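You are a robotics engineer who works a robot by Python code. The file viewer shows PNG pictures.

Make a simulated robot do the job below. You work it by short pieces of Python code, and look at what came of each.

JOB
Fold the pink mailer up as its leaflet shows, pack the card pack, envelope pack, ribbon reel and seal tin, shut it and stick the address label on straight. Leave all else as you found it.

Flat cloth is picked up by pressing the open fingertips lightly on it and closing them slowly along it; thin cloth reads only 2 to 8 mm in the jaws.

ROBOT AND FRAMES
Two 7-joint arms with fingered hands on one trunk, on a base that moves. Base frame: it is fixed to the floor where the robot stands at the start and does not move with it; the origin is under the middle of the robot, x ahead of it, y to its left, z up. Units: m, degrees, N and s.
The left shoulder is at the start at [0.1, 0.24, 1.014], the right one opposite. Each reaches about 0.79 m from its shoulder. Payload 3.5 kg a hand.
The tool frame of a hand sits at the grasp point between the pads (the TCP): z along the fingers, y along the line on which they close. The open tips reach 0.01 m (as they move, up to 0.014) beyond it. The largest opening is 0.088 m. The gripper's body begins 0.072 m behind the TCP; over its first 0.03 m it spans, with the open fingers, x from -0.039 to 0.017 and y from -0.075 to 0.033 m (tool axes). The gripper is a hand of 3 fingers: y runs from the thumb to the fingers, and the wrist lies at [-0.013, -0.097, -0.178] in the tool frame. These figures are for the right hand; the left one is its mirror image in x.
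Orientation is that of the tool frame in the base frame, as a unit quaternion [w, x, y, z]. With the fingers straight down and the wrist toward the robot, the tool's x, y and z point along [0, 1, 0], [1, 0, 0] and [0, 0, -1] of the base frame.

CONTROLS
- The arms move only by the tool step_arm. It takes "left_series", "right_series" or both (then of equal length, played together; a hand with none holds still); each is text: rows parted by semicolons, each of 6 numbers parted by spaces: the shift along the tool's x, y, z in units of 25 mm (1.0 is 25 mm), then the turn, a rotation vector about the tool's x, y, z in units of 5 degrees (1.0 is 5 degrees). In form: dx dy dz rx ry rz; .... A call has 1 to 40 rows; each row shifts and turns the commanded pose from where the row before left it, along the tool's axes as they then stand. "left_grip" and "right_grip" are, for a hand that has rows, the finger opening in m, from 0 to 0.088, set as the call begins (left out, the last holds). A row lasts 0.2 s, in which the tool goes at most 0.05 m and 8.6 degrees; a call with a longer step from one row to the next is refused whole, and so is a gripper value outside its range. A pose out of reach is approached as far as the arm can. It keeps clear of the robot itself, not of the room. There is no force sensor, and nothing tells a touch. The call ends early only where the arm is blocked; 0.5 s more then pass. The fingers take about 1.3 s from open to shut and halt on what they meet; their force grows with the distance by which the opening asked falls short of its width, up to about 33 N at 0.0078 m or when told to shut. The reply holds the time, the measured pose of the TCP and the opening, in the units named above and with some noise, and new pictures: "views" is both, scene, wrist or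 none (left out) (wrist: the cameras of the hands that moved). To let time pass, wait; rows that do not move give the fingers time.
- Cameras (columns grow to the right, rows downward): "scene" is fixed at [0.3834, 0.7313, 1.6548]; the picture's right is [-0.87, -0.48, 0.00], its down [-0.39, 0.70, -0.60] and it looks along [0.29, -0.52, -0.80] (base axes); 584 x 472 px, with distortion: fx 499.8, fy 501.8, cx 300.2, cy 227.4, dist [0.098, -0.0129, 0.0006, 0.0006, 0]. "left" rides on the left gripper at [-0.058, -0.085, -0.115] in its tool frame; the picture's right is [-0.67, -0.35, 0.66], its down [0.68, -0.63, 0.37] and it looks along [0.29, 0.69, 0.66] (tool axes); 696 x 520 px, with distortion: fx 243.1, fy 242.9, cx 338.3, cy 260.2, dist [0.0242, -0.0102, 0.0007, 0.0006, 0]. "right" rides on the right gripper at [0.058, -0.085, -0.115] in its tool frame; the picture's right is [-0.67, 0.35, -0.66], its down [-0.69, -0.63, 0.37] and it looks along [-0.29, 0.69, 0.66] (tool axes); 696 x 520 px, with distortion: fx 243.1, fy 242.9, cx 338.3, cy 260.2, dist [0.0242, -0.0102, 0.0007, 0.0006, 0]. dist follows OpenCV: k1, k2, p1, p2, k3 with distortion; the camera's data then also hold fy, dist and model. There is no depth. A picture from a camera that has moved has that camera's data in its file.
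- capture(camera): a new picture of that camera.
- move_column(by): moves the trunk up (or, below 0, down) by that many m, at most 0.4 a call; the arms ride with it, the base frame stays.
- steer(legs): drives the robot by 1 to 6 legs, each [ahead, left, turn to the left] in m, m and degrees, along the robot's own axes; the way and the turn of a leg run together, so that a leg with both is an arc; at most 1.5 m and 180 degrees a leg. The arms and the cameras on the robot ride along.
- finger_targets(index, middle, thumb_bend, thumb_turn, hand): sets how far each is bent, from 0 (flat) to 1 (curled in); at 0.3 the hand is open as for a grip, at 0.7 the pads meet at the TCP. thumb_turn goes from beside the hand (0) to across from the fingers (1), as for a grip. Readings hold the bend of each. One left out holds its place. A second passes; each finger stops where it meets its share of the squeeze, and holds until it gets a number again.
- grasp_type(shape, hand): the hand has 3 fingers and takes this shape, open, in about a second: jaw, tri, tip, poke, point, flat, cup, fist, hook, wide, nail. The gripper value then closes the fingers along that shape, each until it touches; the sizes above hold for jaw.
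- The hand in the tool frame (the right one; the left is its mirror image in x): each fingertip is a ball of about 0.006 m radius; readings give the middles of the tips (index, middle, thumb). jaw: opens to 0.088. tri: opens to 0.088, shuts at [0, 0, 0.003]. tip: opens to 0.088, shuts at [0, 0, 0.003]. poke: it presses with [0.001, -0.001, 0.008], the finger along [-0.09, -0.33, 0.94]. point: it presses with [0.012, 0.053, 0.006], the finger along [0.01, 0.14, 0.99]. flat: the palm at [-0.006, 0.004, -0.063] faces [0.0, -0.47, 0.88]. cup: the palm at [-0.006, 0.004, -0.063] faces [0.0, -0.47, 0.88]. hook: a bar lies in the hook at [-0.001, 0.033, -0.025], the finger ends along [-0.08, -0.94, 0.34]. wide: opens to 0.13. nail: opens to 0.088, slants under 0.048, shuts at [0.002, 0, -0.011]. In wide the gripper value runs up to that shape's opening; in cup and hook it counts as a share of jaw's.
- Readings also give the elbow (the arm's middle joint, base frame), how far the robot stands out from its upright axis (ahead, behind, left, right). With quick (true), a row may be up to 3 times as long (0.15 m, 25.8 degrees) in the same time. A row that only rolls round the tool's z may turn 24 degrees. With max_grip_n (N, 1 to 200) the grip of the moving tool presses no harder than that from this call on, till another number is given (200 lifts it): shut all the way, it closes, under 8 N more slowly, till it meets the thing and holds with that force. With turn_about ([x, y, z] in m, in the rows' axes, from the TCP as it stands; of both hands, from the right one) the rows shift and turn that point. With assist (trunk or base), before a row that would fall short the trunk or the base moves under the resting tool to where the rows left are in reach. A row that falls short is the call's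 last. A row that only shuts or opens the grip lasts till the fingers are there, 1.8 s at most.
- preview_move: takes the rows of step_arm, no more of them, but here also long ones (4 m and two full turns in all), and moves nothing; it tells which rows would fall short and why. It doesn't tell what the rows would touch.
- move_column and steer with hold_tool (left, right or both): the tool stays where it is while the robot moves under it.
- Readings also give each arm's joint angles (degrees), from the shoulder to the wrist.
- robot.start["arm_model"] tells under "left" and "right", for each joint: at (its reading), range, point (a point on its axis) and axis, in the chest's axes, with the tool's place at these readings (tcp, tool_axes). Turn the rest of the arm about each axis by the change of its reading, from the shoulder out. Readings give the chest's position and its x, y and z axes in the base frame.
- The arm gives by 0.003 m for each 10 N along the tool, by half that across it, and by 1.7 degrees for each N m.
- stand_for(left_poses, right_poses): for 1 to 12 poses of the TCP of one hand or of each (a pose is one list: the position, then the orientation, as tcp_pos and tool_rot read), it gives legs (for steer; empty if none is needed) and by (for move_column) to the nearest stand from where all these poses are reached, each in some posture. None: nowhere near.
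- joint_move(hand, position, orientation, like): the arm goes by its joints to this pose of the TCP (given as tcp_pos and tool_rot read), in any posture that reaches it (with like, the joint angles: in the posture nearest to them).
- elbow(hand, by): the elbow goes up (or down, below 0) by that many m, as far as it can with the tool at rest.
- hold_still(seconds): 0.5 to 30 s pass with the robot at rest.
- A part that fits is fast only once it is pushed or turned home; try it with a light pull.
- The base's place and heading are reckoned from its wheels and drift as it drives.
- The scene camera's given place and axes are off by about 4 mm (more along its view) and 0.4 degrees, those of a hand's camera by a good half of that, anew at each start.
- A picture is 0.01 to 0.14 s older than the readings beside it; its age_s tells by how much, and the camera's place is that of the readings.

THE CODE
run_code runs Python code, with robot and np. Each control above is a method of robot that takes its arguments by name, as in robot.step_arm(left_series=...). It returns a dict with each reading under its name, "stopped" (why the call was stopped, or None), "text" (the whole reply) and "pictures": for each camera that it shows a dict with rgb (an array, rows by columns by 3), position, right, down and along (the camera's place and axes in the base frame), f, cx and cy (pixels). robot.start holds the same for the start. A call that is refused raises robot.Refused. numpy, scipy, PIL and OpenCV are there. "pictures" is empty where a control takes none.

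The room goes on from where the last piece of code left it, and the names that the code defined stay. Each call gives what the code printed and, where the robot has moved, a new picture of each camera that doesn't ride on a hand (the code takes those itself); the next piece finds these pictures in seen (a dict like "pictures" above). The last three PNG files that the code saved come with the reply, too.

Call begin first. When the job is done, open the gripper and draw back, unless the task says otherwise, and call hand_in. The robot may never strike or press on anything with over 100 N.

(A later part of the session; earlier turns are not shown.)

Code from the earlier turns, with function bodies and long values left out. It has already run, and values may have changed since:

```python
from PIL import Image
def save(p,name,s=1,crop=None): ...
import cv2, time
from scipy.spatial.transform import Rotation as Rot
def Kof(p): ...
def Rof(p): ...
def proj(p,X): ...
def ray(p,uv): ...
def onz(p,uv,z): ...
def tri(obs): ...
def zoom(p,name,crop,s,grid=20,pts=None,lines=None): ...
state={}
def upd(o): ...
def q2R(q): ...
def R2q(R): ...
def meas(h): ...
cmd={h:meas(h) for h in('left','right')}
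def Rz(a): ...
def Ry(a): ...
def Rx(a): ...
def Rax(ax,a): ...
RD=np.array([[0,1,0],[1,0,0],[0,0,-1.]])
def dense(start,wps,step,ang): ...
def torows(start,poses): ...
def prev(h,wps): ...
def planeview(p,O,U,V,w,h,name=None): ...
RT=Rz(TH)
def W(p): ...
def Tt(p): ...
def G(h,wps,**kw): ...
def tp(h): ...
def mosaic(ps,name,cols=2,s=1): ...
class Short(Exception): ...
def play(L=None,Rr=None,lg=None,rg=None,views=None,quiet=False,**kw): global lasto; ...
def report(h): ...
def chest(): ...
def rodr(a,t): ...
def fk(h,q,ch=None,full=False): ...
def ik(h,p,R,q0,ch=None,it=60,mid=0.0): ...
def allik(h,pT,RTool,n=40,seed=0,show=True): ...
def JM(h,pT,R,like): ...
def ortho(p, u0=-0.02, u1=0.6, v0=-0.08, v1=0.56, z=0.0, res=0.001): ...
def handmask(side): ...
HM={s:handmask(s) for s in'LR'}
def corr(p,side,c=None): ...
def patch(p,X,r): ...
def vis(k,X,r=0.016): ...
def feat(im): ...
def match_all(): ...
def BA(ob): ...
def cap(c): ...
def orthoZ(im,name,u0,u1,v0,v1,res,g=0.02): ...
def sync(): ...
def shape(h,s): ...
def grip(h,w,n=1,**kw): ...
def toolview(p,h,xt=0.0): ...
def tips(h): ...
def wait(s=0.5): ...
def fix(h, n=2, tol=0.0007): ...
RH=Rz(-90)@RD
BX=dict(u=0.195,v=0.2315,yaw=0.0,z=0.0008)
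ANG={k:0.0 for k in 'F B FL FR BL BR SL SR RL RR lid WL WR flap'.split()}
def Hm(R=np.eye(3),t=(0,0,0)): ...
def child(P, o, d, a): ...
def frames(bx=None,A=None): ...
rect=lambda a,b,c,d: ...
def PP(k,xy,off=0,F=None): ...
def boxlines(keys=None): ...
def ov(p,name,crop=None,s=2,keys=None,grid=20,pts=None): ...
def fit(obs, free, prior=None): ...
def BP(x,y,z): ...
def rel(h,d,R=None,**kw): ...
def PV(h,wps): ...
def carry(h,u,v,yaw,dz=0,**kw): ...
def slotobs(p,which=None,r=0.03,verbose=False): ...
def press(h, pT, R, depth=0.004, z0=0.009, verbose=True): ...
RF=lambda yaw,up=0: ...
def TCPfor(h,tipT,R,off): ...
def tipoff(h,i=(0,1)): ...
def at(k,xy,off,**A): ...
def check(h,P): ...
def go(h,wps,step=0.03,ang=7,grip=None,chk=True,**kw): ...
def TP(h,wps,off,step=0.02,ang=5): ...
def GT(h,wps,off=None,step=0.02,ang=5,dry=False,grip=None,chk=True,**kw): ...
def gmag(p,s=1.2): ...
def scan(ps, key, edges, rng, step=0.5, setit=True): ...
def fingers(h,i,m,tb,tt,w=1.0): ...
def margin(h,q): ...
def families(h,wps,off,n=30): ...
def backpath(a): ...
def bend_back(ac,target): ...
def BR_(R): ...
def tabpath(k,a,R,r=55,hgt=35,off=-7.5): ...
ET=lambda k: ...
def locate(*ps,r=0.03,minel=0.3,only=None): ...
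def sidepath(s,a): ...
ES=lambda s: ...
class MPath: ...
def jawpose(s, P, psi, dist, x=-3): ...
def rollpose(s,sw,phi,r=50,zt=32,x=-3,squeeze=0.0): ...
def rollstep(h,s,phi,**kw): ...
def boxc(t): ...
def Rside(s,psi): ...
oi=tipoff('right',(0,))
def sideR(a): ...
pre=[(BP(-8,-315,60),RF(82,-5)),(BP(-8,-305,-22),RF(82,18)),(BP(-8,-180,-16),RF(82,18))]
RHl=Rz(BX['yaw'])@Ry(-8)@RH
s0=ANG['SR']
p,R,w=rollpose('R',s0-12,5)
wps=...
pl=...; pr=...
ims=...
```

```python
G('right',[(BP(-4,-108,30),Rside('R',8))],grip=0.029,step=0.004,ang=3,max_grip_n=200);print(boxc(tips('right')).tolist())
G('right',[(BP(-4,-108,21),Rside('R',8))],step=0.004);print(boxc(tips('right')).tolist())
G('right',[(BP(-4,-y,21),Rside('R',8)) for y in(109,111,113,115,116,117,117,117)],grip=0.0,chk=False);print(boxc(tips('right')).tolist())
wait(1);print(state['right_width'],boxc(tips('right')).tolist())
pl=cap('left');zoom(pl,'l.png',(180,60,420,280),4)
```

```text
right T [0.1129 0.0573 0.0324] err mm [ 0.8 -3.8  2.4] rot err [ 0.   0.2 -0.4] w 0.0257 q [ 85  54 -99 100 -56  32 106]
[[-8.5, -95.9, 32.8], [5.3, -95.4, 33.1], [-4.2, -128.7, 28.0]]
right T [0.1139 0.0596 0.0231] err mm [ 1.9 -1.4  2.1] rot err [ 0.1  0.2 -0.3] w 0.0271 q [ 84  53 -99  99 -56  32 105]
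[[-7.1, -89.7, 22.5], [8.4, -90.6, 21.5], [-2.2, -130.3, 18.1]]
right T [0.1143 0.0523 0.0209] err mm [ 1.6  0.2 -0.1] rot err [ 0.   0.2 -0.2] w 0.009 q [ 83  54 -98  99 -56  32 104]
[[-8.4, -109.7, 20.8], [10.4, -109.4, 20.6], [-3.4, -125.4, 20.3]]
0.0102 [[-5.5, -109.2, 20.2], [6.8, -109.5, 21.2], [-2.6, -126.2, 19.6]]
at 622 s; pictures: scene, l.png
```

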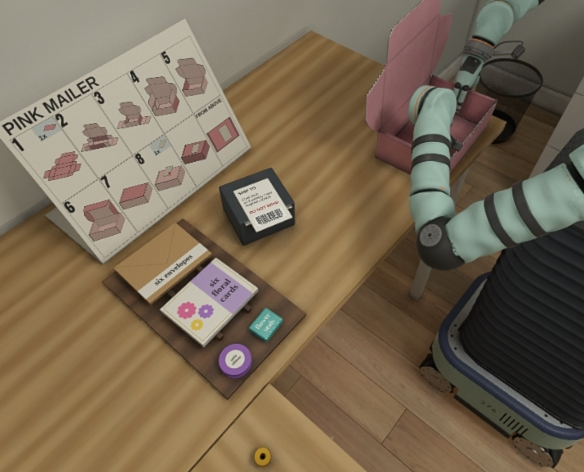

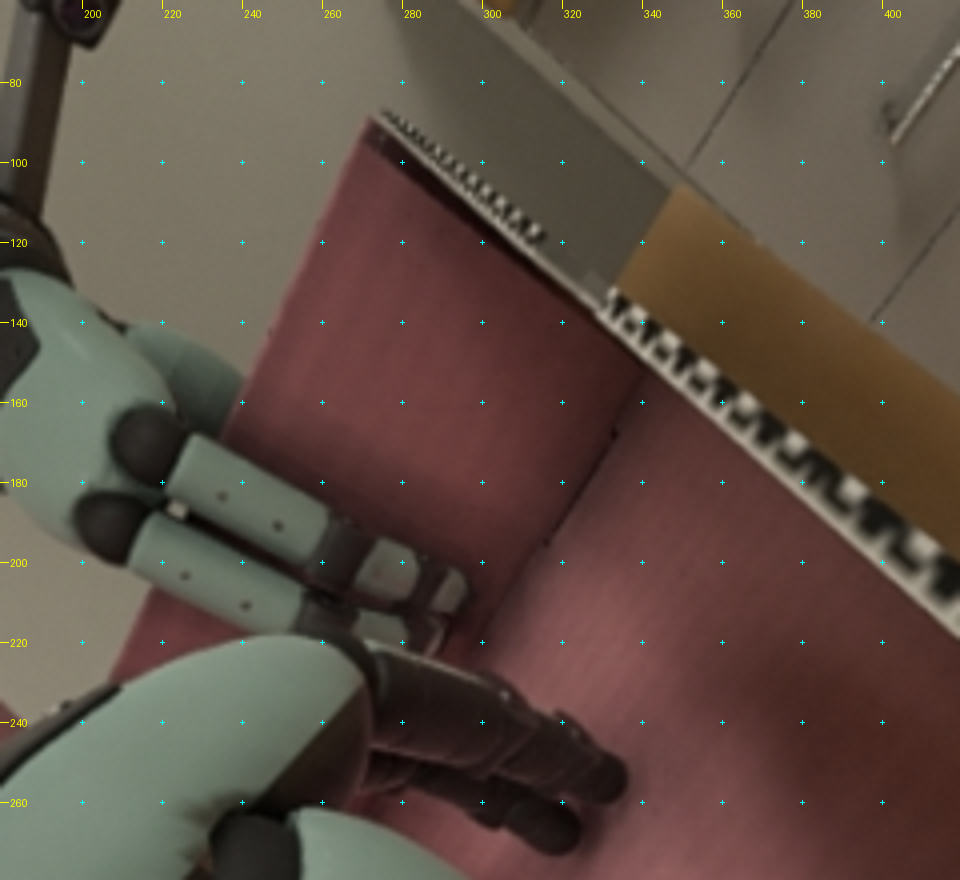

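```python
cmd['right']=meas('right')
grip('right',0.035,3);rel('right',(0,0,0.085),step=0.015)
pl1=cap('left')
rel('left',(0,0,0.10),step=0.015);pl2=cap('left')
G('left',[(BP(-10,200,160),Rz(-85)@RD)])
G('right',[(BP(-10,-40,105),Rz(90)@RD)],grip=0.088);pr2=cap('right')
G('right',[(BP(-20,-190,150),Rz(85)@RD)])
pl=cap('left');pr=cap('right');ANG.update(SR=90,RR=178,FR=90,BR=90,FL=90,BL=90)
refine([pl,pr,pl2,pr2],['u','v','yaw','F','B','lid','SR','SL'])
zoom(pl2,'l.png',(200,80,500,330),4);zoom(pr2,'r.png',(200,80,500,330),4)
```

```text
right T [0.1135 0.0513 0.0225] err mm [-1.7 -0.1  1.4] rot err [0. 0. 0.] w 0.0341 q [ 83  54 -98  99 -56  33 104]
right T [0.1131 0.0529 0.1069] err mm [-2.1  1.5  0.8] rot err [ 0.  -0.1 -0. ] w 0.0341 q [ 93  60 -98 106 -55  38 110]
left T [0.1016 0.1876 0.1049] err mm [ 0.7 -2.  -0.5] rot err [ 0.1 -0.3  0.1] w 0.0853 q [ 48  42 -36 118  97 -90   4]
left T [0.0797 0.3643 0.1572] err mm [-5.2 -3.7 -2.8] rot err [ 0.  -0.2 -0.3] w 0.0853 q [ 34  69 -16 116 132 -95 -13]
right T [0.1014 0.1287 0.1058] err mm [-0.   0.2  0.8] rot err [ 0.  -0.1  0.1] w 0.0855 q [ 109   44 -111  106  -62   25  140]
right T [ 0.1005 -0.0221  0.1502] err mm [-1.2 -0.3  0.2] rot err [-0.   0.1 -0.2] w 0.0856 q [ 108   73 -110  116  -59   38  122]
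{'u': 109.0, 'v': 166.5, 'yaw': 4.0, 'F': 89.6, 'B': 87.0, 'lid': -1.2, 'SR': 91.6, 'SL': 87.7} n 1220 inl 0.79
at 636 s; pictures: scene, l.png, r.png
```

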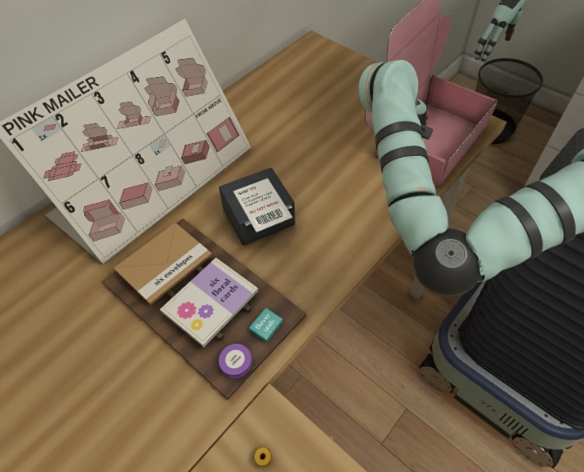

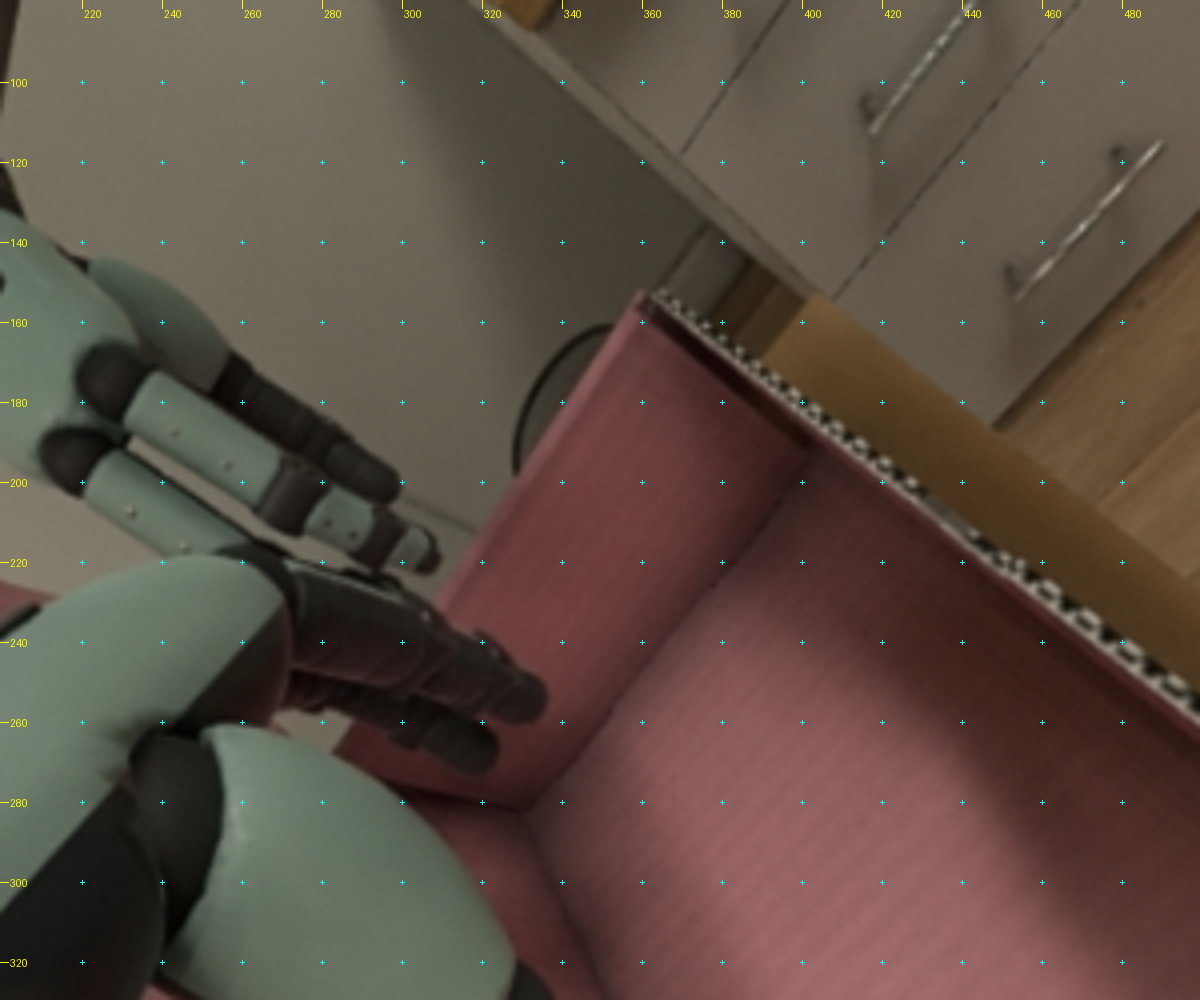

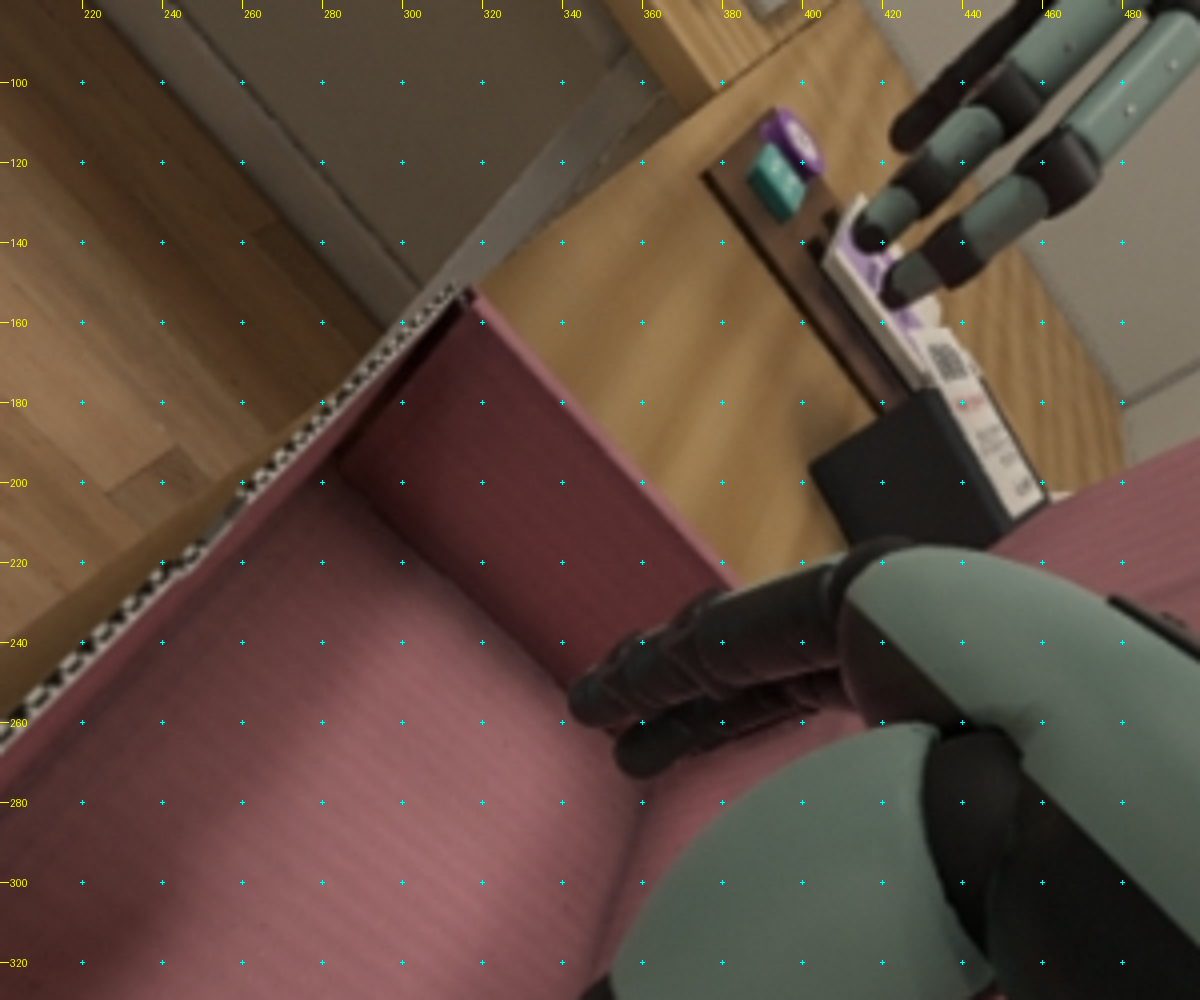

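```python
ANG.update(SL=90,SR=90)
G('left',[(BP(0,119,110),Rside('L',3))],grip=0.04);fix('left',1)
G('left',[(BP(0,119,45),Rside('L',3))],step=0.015)
grip('left',0.0,3,max_grip_n=25);print(boxc(tips('left')).tolist())
carry('left',0.122,0.29,0.0,dz=0.001,step=0.012)
cmd['left']=meas('left');grip('left',0.04,3,max_grip_n=200);rel('left',(0,0,0.07),step=0.02)
G('left',[(BP(-20,190,170),Rz(-85)@RD)],grip=0.088)
G('right',[(BP(-30,-200,160),Rz(80)@RD)])
pr=cap('right');pl=cap('left')
refine([pl,pr],['u','v','yaw'],radii=(20,12,8));refine([pl,pr],['u','v','yaw','F','B','lid']);BXA=dict(BX)
o=upd(robot.steer(legs=[[0.0,0.27,0]]));print(o['stopped'],state['robot x, y, heading']);sync();print(tp('left')[0],tp('right')[0])
```

```text
left T [0.0987 0.2813 0.1068] err mm [-2.1 -4.  -3.2] rot err [ 0.2  0.2 -0.3] w 0.0345 q [ 40  55 -26 113 117 -90 -10]
left T [0.1006 0.2857 0.1106] err mm [-0.1  0.4  0.6] rot err [-0.5 -0.4  0.3] w 0.0403 q [ 39  55 -25 113 118 -90 -11]
left T [0.0997 0.2862 0.046 ] err mm [-1.   0.9  1. ] rot err [-0.5 -0.3  0.3] w 0.0403 q [ 32  50 -26 109 110 -87 -19]
left T [0.0998 0.2863 0.0461] err mm [-0.9  1.1  1.1] rot err [-0.5 -0.4  0.3] w 0.0045 q [ 32  50 -26 109 110 -87 -19]
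[[-5.9, 113.6, 43.6], [8.7, 113.5, 43.9], [-0.9, 130.1, 43.0]]
left T [0.1243 0.4121 0.0474] err mm [2.3 3.1 1.4] rot err [-0.4 -0.4  0.5] w 0.004 q [ 30  58 -18  94 129 -97 -39]
left T [0.1242 0.4118 0.0476] err mm [-0.  -0.3  0.2] rot err [ 0.  -0.  -0.1] w 0.0391 q [ 30  59 -18  94 129 -97 -39]
left T [0.1228 0.4098 0.1163] err mm [-1.5 -2.3 -1.1] rot err [ 0.1  0.  -0.1] w 0.0392 q [  35   66  -18   98  137 -100  -32]
left T [0.1033 0.4807 0.1711] err mm [1.3 0.7 1.1] rot err [ 0.2  0.4 -0.1] w 0.0832 q [  30   78  -11   98  147 -104  -30]
right T [0.0894 0.0924 0.1599] err mm [-2.6  2.4 -0.1] rot err [-0.1 -0.1 -0.1] w 0.0856 q [ 121   54 -117  117  -65   21  157]
{'u': 123.7, 'v': 297.2, 'yaw': -1.1} n 693 inl 0.62
{'u': 125.3, 'v': 297.5, 'yaw': -1.2, 'F': 87.7, 'B': 89.1, 'lid': -2.9} n 689 inl 0.84
None [0.1676, 0.1146, -11.8]
[0.1021 0.7565 0.1678] [0.0899 0.3691 0.1596]
at 652 s; pictures: scene
```

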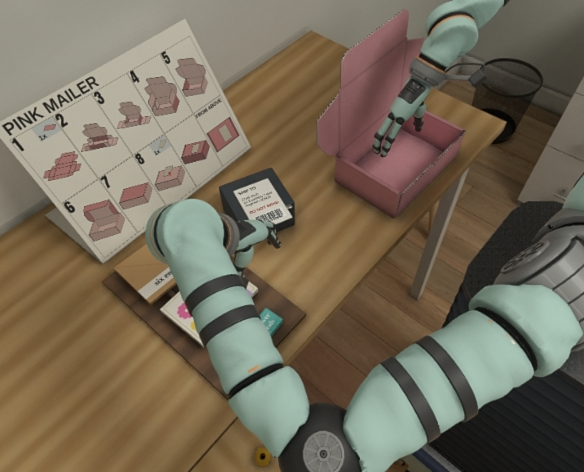

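```python
G('right',[((0.08,0.08,0.16),Rz(75)@RD)])
pr=cap('right');refine([pr],['u','v','yaw'],radii=(12,8,5,3));print(BXA)
T_={}
G('left',[((0.10,0.86,0.17),Rz(-35)@RD)]);T_['a']=cap('left')
G('left',[((0.20,0.90,0.13),Rz(-55)@Ry(12)@RD)]);T_['b']=cap('left')
G('left',[((0.17,0.80,0.12),Rz(-10)@RD)]);T_['c']=cap('left')
G('left',[((0.13,0.93,0.09),Rz(-65)@Ry(-15)@RD)]);T_['d']=cap('left')
mosaic([T_['a'],T_['b'],T_['c'],T_['d']],'m.png',2,1.15)
```

```text
right T [0.0768 0.0747 0.1598] err mm [-3.2 -5.3 -0.2] rot err [ 0.3 -0.  -0.1] w 0.0856 q [ 105  102 -114  114  -56   54   97]
{'u': 122.2, 'v': 291.5, 'yaw': -1.5} n 350 inl 0.88
{'u': 0.12525402876476854, 'v': 0.29754485806781306, 'yaw': -1.2224625881136586, 'z': 0.0008}
left T [0.0998 0.8584 0.1734] err mm [-0.2 -1.6  3.4] rot err [-0.1 -0.1  0. ] w 0.0832 q [ -5  87  17 101 126 -73 -10]
left T [0.1978 0.8991 0.1346] err mm [-2.2 -0.9  4.6] rot err [-0.1 -0.1  0. ] w 0.0831 q [  49   70  -23   59  126 -106  -28]
left T [0.168  0.797  0.1234] err mm [-2.  -3.   3.4] rot err [ 0.3 -0.2 -0.2] w 0.0831 q [ 23  83 -18 108  88 -63  37]
left T [0.1314 0.9279 0.0906] err mm [ 1.4 -2.1  0.6] rot err [ 0.2 -0.1  0.2] w 0.0831 q [  29   69   -4   50  153 -112  -55]
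at 663 s; pictures: scene, m.png
```

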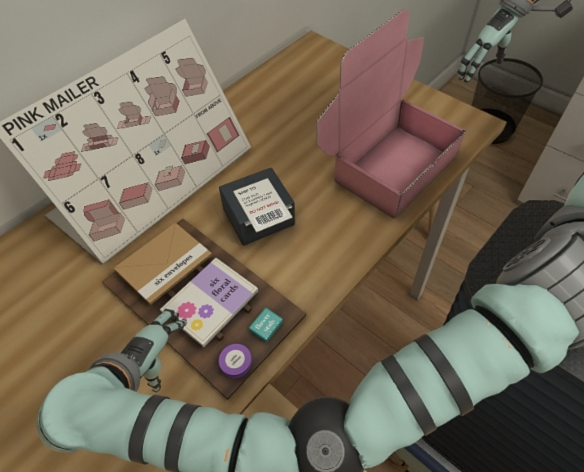

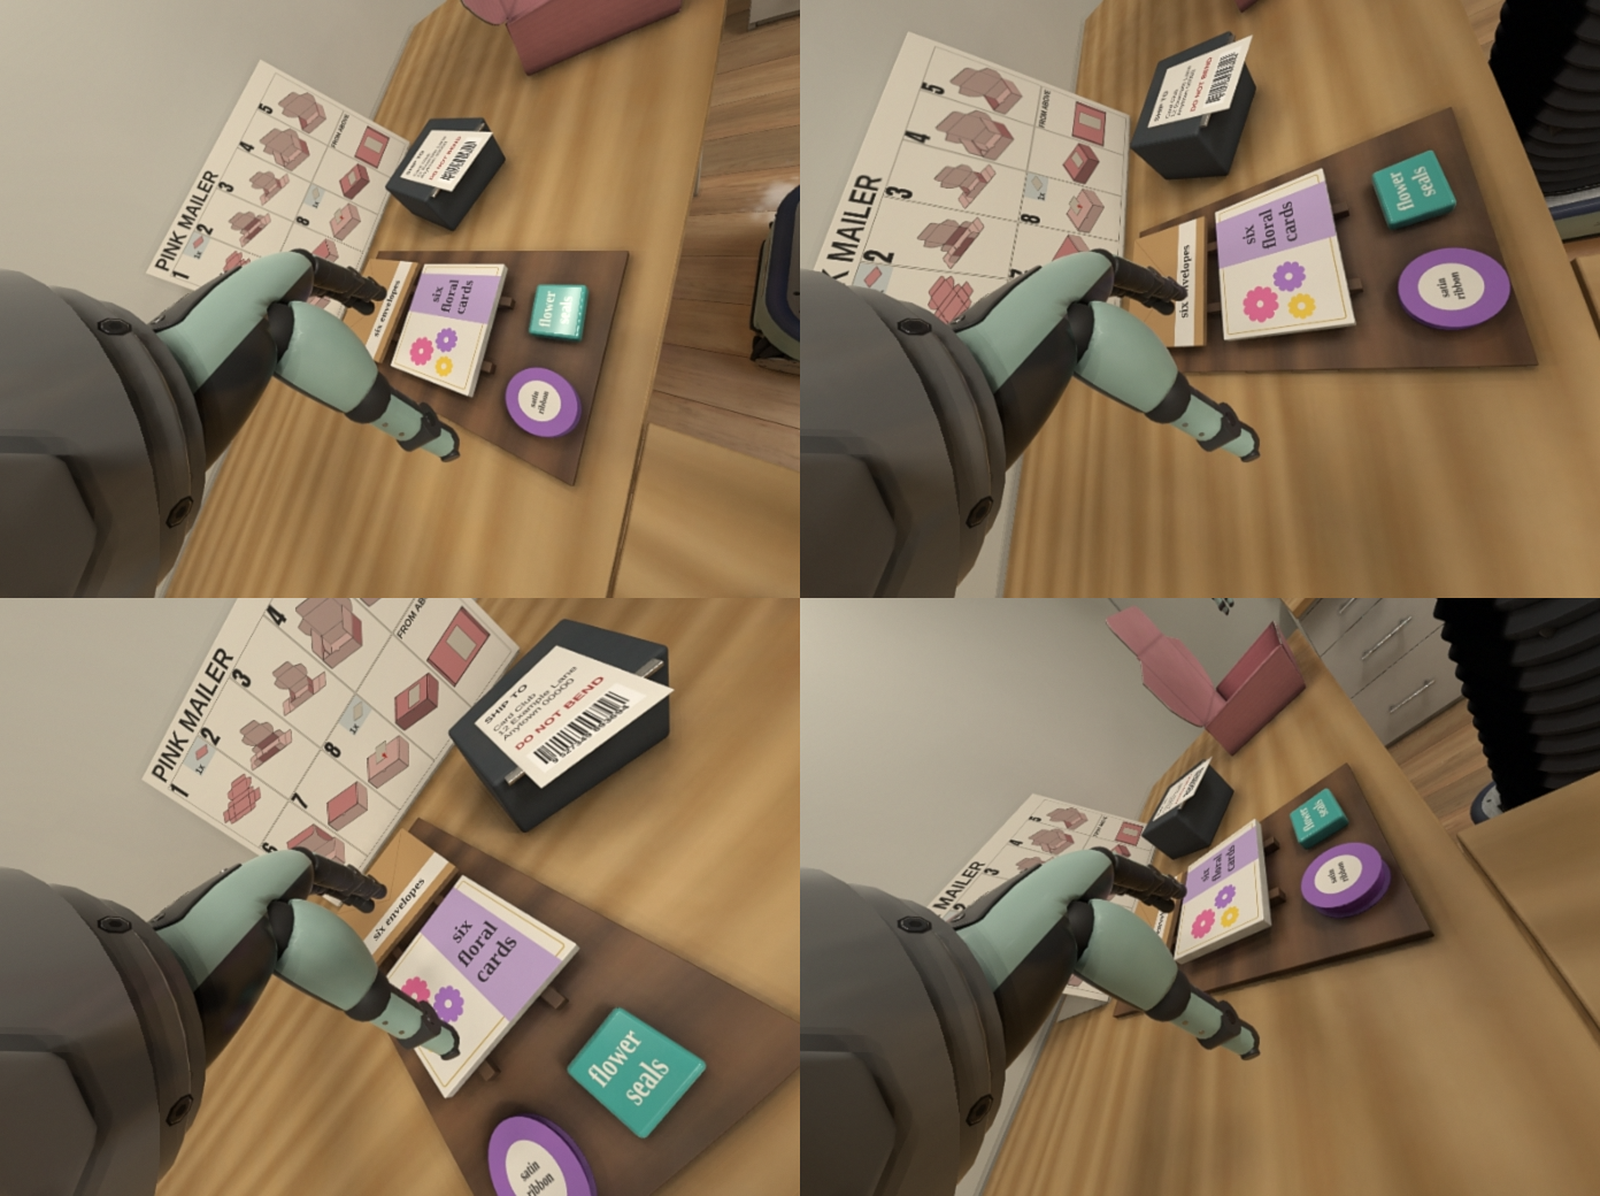

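```python
def masked_ortho(p,box,z,res):
    im=ortho(p,*box,z=z,res=res).astype('f4');q=dict(p);q['rgb']=np.repeat((255*(1-HM[p['side']]))[...,None],3,2).astype('u1')
    return im,ortho(q,*box,z=z,res=res)[...,0]>250
def sweep(ps,X,r,zs):
    out=[]
    for z in zs:
        box=(X[0]-r,X[0]+r,X[1]-r,X[1]+r);I=[masked_ortho(p,box,z,0.001) for p in ps];sc=[]
        for i in range(len(I)):
            for j in range(i):
                m=I[i][1]&I[j][1]
                if m.mean()>0.4:
                    a=I[i][0][m];b=I[j][0][m];a=a-a.mean(0);b=b-b.mean(0);sc.append((a*b).sum()/np.sqrt((a*a).sum()*(b*b).sum()))
        out.append(np.mean(sc) if sc else 0)
    i=int(np.argmax(out));return zs[i],out[i]
ps=list(T_.values());zs=np.arange(0.005,0.06,0.001)
for nm,uv,r_ in(('card',(395,287),0.035),('tin',(486,271),0.015),('reel',(470,349),0.018),('env',(340,258),0.015)):
    X=Tt(onz(T_['a'],uv,0.82+0.03)[0]);print(nm,X,sweep(ps,X,r_,zs))
```

```text
card [0.1671 0.8153 0.03  ] (np.float64(0.030000000000000002), np.float32(0.8611514))
tin [0.0738 0.778  0.03  ] (np.float64(0.021), np.float32(0.5438487))
reel [0.07   0.8552 0.03  ] (np.float64(0.022000000000000002), np.float32(0.79877025))
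env [0.2822 0.7902 0.03  ] (np.float64(0.005), np.float32(0.8090251))
at 663 s; pictures: none, as the robot has not moved
```

```python
G('left',[((0.22,0.93,0.14),Rz(-35)@Ry(5)@RD)]);T_['e']=cap('left')
G('left',[((0.22,0.86,0.14),Rz(0)@RD)]);T_['f']=cap('left')
ps=list(T_.values());print(sweep(ps,(0.27,0.81),0.025,np.arange(0.015,0.05,0.001)))
box=(0.0,0.38,0.68,0.94)
def og(p,box,z,res=0.0005):
    orthoZ(ortho(p,*box,z=z,res=res),'t.png',*box,res);return np.array(Image.open('t.png'))
mosaic([og(T_['b'],box,0.030),og(T_['e'],box,0.030),og(T_['f'],box,0.030)],'m.png',3)
box2=(0.02,0.14,0.73,0.91)
mosaic([og(T_[k],box2,0.0215,0.0004) for k in'abcd'],'n.png',2,1.3)
```

```text
left T [0.22   0.9296 0.1432] err mm [-0.  -0.4  3.2] rot err [0.5 0.  0.2] w 0.0831 q [ 48  72 -20  56 122 -92 -22]
left T [0.2189 0.8569 0.1405] err mm [-1.1 -3.1  0.5] rot err [ 0.2 -0.3 -0. ] w 0.0831 q [ 36  82 -25  92  91 -66  37]
(np.float64(0.02800000000000001), np.float32(0.9405348))
at 666 s; pictures: scene, m.png, t.png, n.png
```

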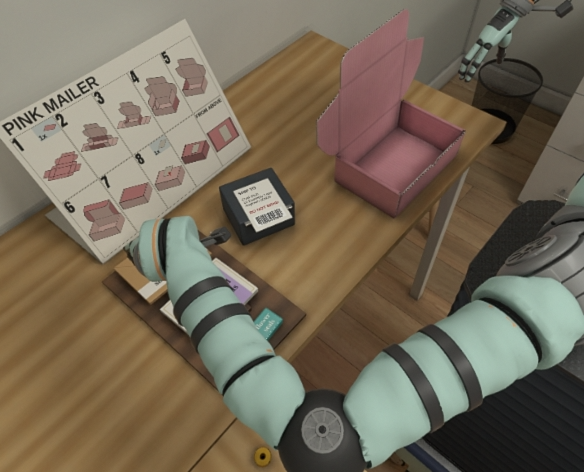

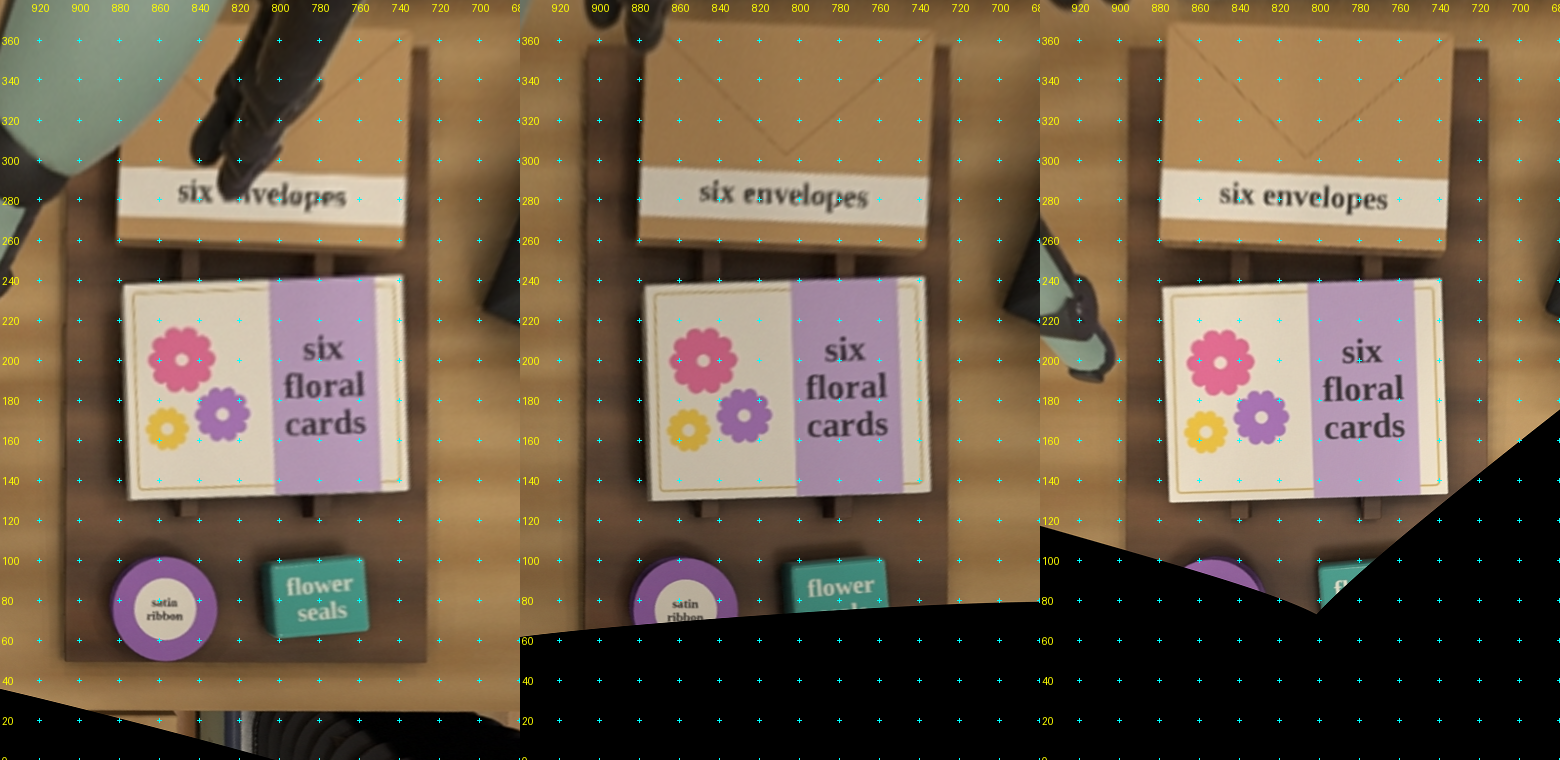

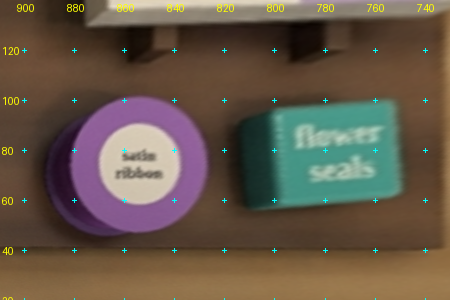

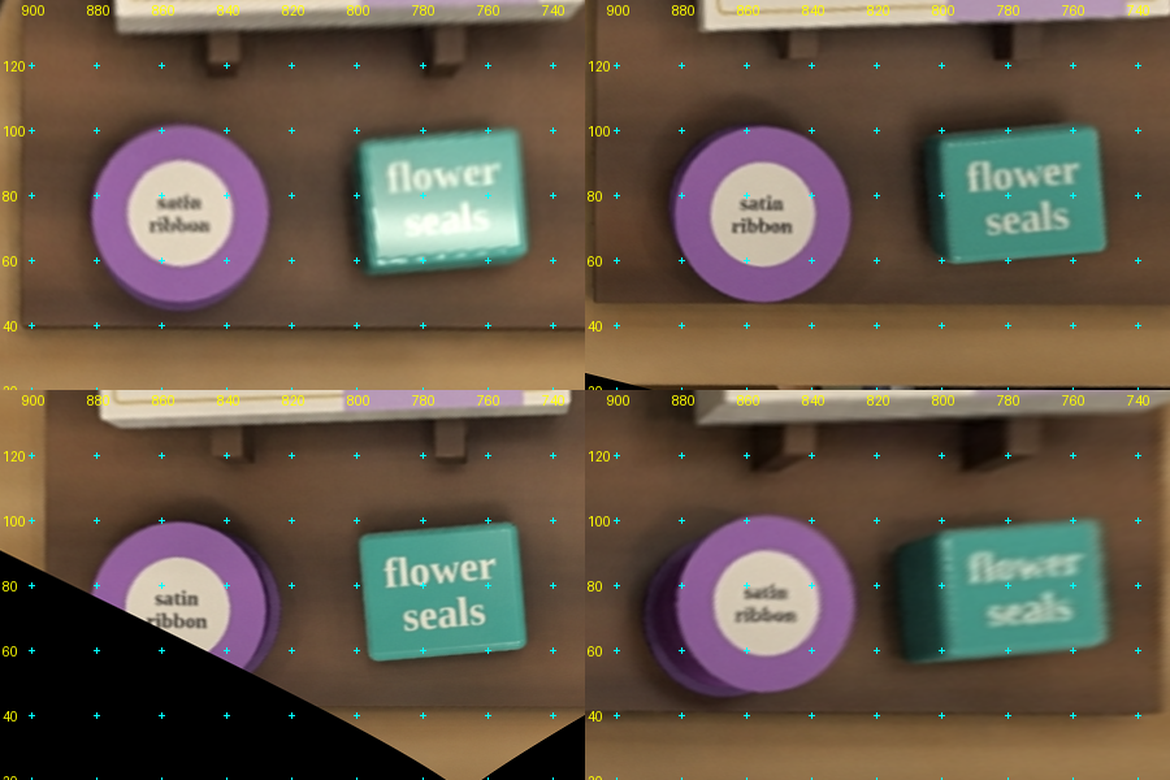

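```python
def mid(h):
    t=np.array(state[h+'_fingertips']);return (t[:2].mean(0)+t[2])/2
def settle(h,pT,R,off=None,n=3,tol=0.0009):
    # put a tool point at pT, correcting from the measured pose (free air)
    for i in range(n):
        o_=mid(h) if off is None else np.array(off);p,Rm=tp(h);e=np.array(pT)-(p+Rm@o_);er=Rot.from_matrix(R@Rm.T)
        if i and np.linalg.norm(e)<tol and er.magnitude()<0.008: break
        pc,Rc=Tt(cmd[h][0]),RT.T@cmd[h][1];Rn=er.as_matrix()@Rc
        G(h,[(pc+Rc@o_+e-Rn@o_,Rn)]*2,quiet=True,step=0.015)
    p,Rm=tp(h);print('settled',np.round((p+Rm@(mid(h) if off is None else np.array(off))-pT)*1000,1),np.round(np.degrees(Rot.from_matrix(Rm@R.T).as_rotvec()),1))
shape('left','wide');grip('left',0.115,3);wait(0.5);print(state['left_fingertips'],state['left_width'])
Rc_=Rz(1.7)@RD;C=np.array([0.185,0.8065,0.0])
GT('left',[(C+[0,0,0.06],Rc_)],mid('left'));settle('left',C+[0,0,0.042],Rc_);print(tips('left'))
pl=cap('left');zoom(pl,'l.png',(200,120,560,500),3,pts=W(np.r_[tips('left')*[1,1,0]+[0,0,0.03],[[0.130,0.875,.03],[0.134,0.735,.03],[0.242,0.738,.03],[0.238,0.878,.03]]]))
```

```text
wide [0.11, 0.16, 0.0, 1.0] [[-0.0047, 0.0695, -0.0098], [0.0094, 0.0708, -0.01], [0.002, -0.0705, -0.0122]]
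left T [0.2192 0.8574 0.1406] err mm [-0.8 -2.6  0.6] rot err [ 0.2 -0.1 -0.2] w 0.1113 q [ 36  82 -25  91  91 -66  36]
[[-0.0048, 0.0634, -0.0064], [0.0085, 0.0631, -0.005], [-0.0003, -0.0642, -0.0062]] 0.114
left T [0.1842 0.8052 0.0544] err mm [-1.3 -0.6  0.4] rot err [ 0.2 -0.1 -0.2] w 0.114 q [ 26  77 -28 104  71 -60  53]
settled [-0.4 -0.5  0.5] [ 0.3 -0.1  0.1]
[[0.2486 0.8024 0.0429]
 [0.2479 0.8157 0.0416]
 [0.1209 0.8029 0.0426]]
at 672 s; pictures: scene, l.png
```

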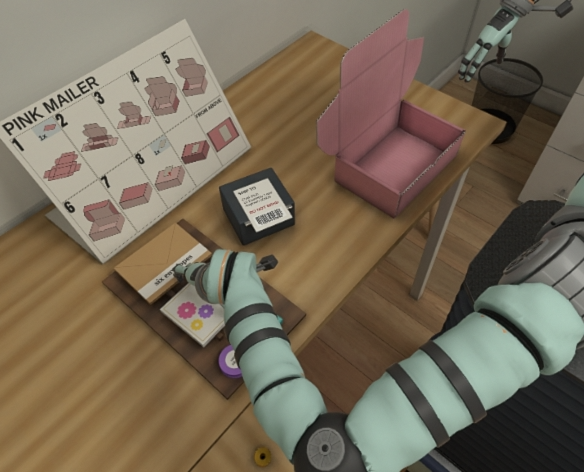

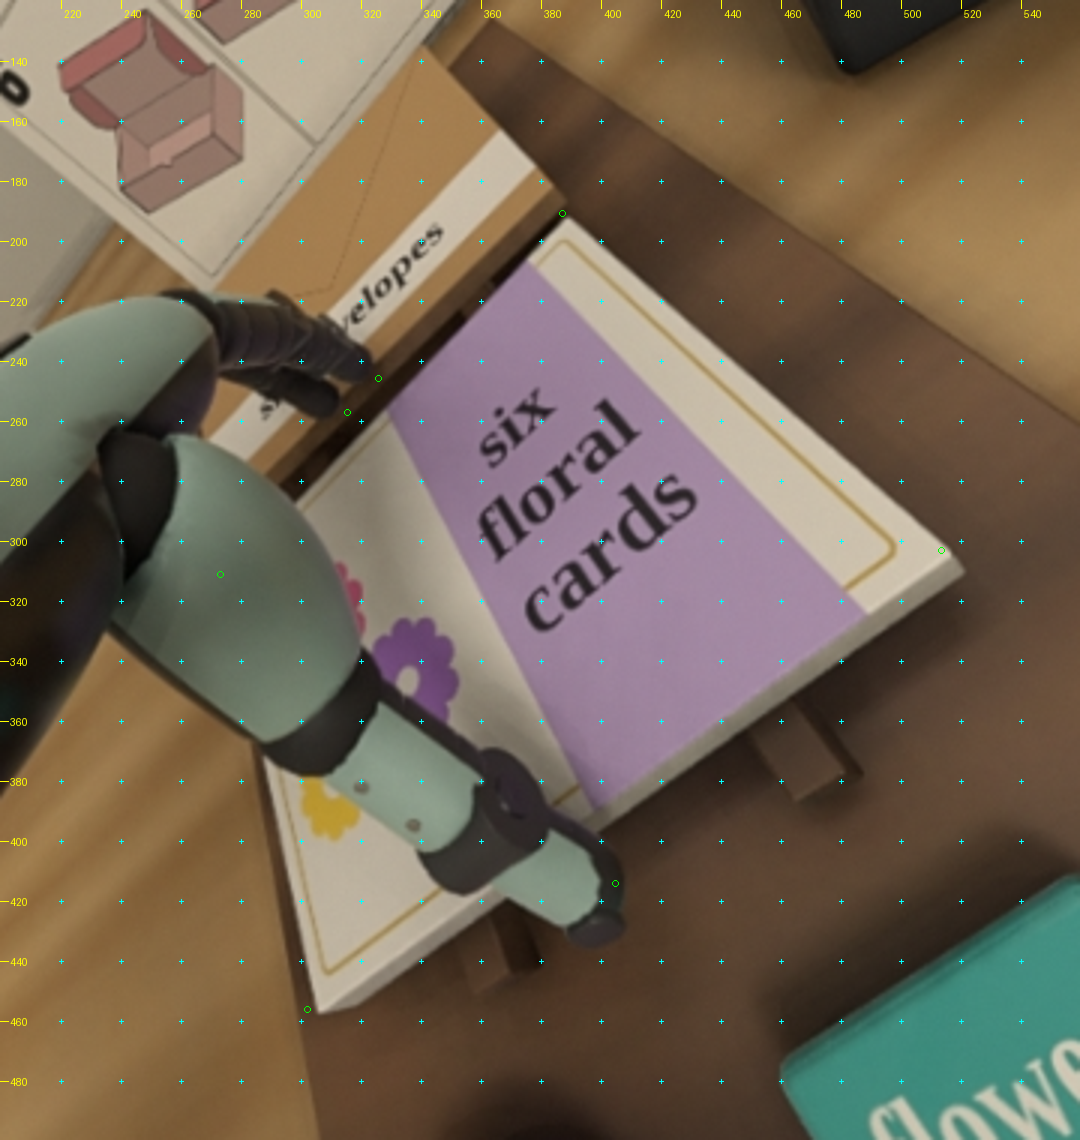

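```python
rel('left',(0,0,-0.0175),step=0.004);print(tips('left'))
grip('left',0.0,2,max_grip_n=14);wait(0.5);print(state['left_width'],tips('left'))
p0=cap('left')
rel('left',(0,0,0.015),step=0.004);wait(0.5);print(state['left_width'],tips('left'))
p1=cap('left');mosaic([p0,p1],'m.png')
```

```text
left T [0.1855 0.8037 0.0198] err mm [-1.4 -2.6  1.6] rot err [ 0.3 -0.1 -0.2] w 0.1141 q [ 25  73 -30 100  66 -58  52]
[[0.249  0.8009 0.0262]
 [0.2483 0.8142 0.0248]
 [0.1212 0.8012 0.027 ]]
left T [0.1866 0.8026 0.0199] err mm [-0.2 -3.7  1.7] rot err [ 0.3 -0.1 -0.2] w 0.107 q [ 25  73 -30 100  66 -58  52]
0.1042 [[0.246  0.802  0.0229]
 [0.2438 0.816  0.0221]
 [0.1292 0.803  0.0247]]
left T [0.1869 0.8051 0.0352] err mm [ 0.1 -1.2  2. ] rot err [ 0.3 -0.1 -0.2] w 0.1024 q [ 26  75 -29 101  68 -59  53]
0.1024 [[0.2446 0.8012 0.0374]
 [0.2425 0.8162 0.0354]
 [0.128  0.8029 0.0388]]
at 677 s; pictures: scene, m.png
```

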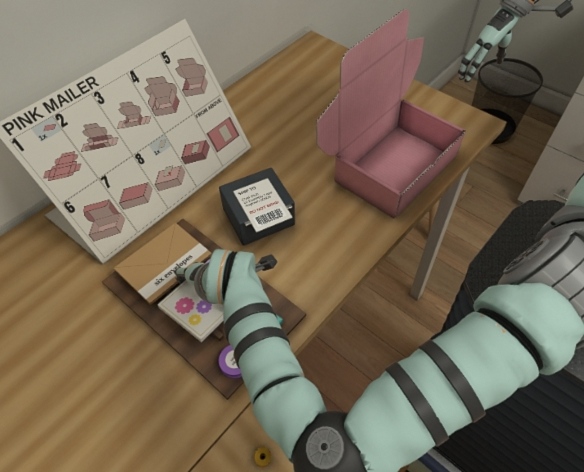

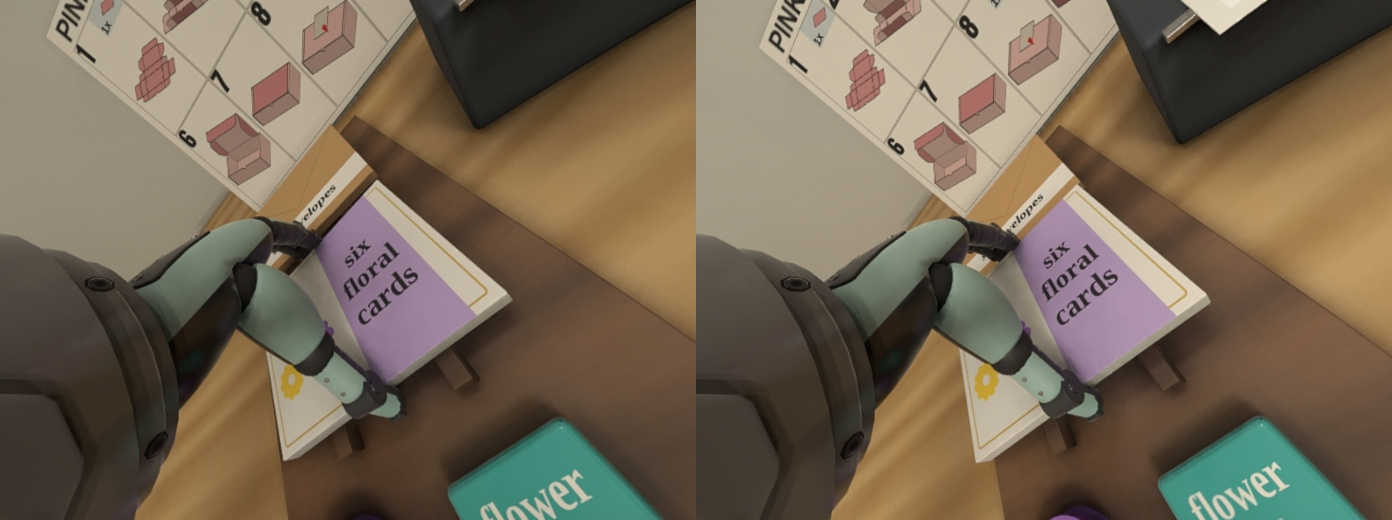

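```python
wait(2);p2=cap('left');print(state['left_width'],state['left_fingertips'])
m=(slice(290,330),slice(440,520));a=cv2.cvtColor(p1['rgb'],cv2.COLOR_RGB2GRAY).astype('f4');b=cv2.cvtColor(p2['rgb'],cv2.COLOR_RGB2GRAY).astype('f4')
sh=cv2.phaseCorrelate(a[220:330,340:440],b[220:330,340:440]);print('creep px',sh)
if np.hypot(*sh[0])<1.5:
    mo=mid('left')
    GT('left',[((0.17,0.805,0.07),Rc_),((0.115,0.76,0.11),Rc_),((0.11,0.55,0.115),Rz(-1.5)@RD),(BP(-5,0,115),Rz(BX['yaw'])@RD)],mo,step=0.018)
    print(state['left_width']);pl=cap('left');pr=cap('right');refine([pr],['u','v','yaw'],radii=(5,3));mosaic([pl,pr],'m.png')
```

```text
0.1019 [[-0.0048, 0.0554, -0.0009], [0.0088, 0.0545, -0.0001], [0.0003, -0.0605, -0.0047]]
creep px ((0.5286761811024832, 1.408520200121437), 1.0500954065322876)
at 679 s; pictures: scene
```

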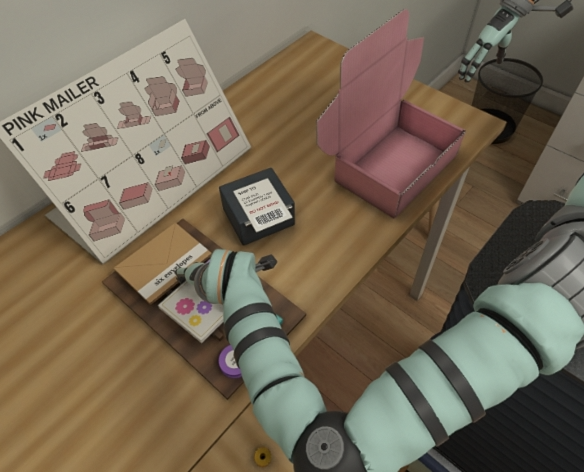

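```python
def shift(pa,pb,m=(slice(220,330),slice(340,440))):
    a=cv2.cvtColor(pa['rgb'],cv2.COLOR_RGB2GRAY).astype('f4');b=cv2.cvtColor(pb['rgb'],cv2.COLOR_RGB2GRAY).astype('f4')
    return np.round(cv2.phaseCorrelate(a[m].copy(),b[m].copy())[0],2)
for i in range(4):
    wait(1.5);p3=cap('left');print(state['clock'],state['left_width'],state['left_fingertips'],shift(p1,p3))
zoom(p3,'l.png',(240,150,560,490),3)
```

```text
680.2 0.1021 [[-0.0046, 0.0566, -0.0021], [0.0088, 0.0545, -0.0001], [-0.0012, -0.059, -0.0042]] [0.48 1.05]
681.7 0.1026 [[-0.0049, 0.058, -0.0017], [0.0094, 0.0563, 0.0006], [-0.0005, -0.059, -0.0048]] [-0.12  0.04]
683.2 0.1025 [[-0.006, 0.0558, -0.0027], [0.0079, 0.0561, -0.0003], [0.0003, -0.0609, -0.0042]] [-0.03  0.94]
684.7 0.1025 [[-0.006, 0.0558, -0.0027], [0.0088, 0.055, 0.0005], [-0.0016, -0.0603, -0.0038]] [ 0.21 -0.18]
at 685 s; pictures: scene, l.png
```

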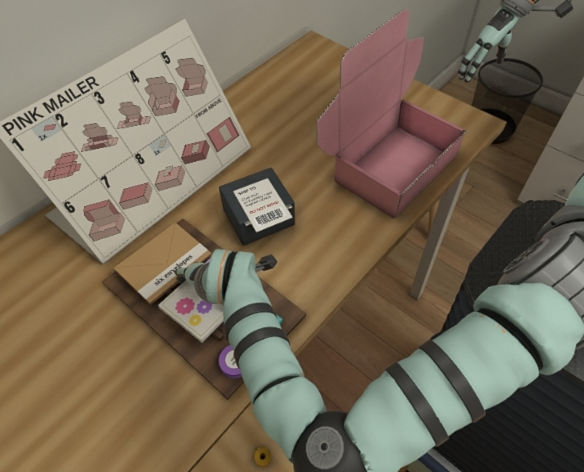

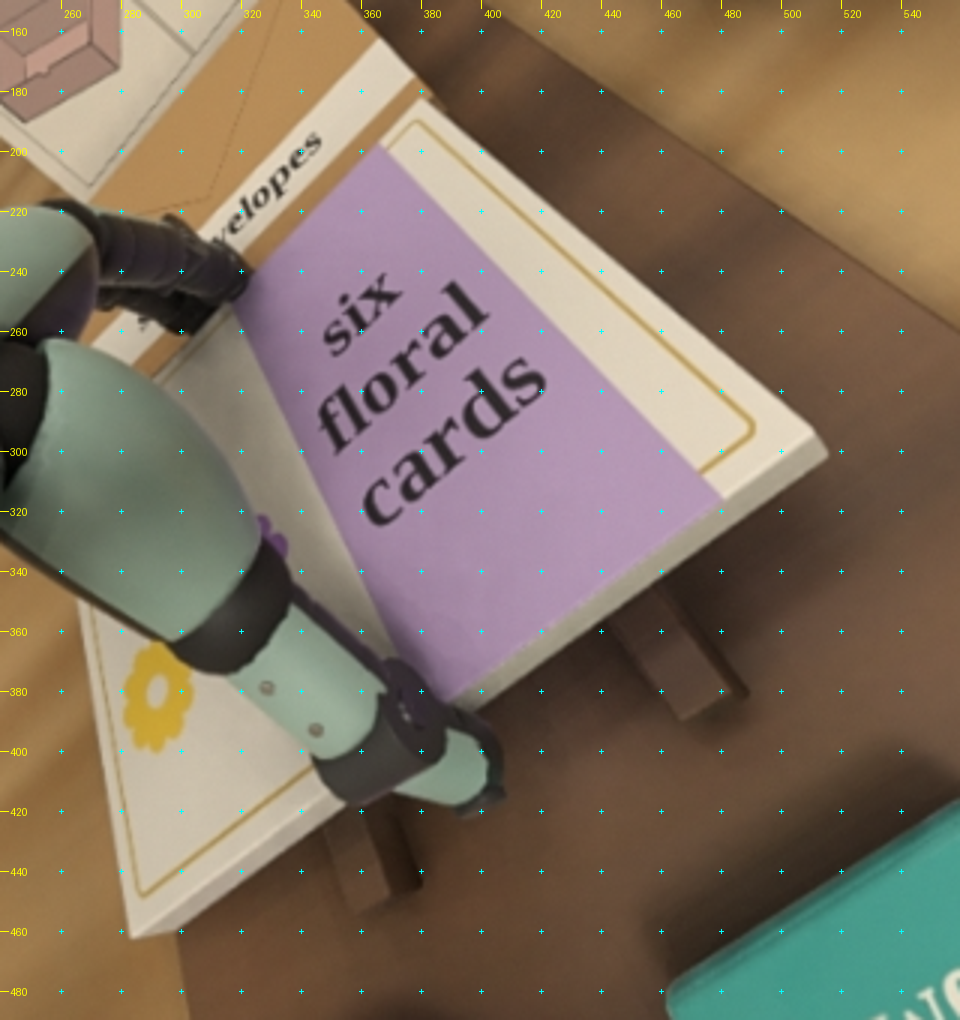

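```python
mo=mid('left')
GT('left',[((0.17,0.805,0.07),Rc_),((0.115,0.76,0.11),Rc_),((0.11,0.55,0.115),Rz(-1.5)@RD),(BP(-5,0,115),Rz(BX['yaw'])@RD)],mo,step=0.018)
print(state['left_width']);pl=cap('left');pr=cap('right');print(shift(p1,pl));refine([pr],['u','v','yaw'],radii=(5,3));mosaic([pl,pr],'m.png')
```

```text
left T [0.1175 0.2896 0.1125] err mm [-2.2 -2.  -0. ] rot err [ 0.2 -0.1 -0.3] w 0.1023 q [  75   10  -62   98   76 -131  132]
0.1023
[1.31 1.34]
{'u': 122.0, 'v': 291.8, 'yaw': -1.3} n 333 inl 0.85
at 693 s; pictures: scene, m.png
```

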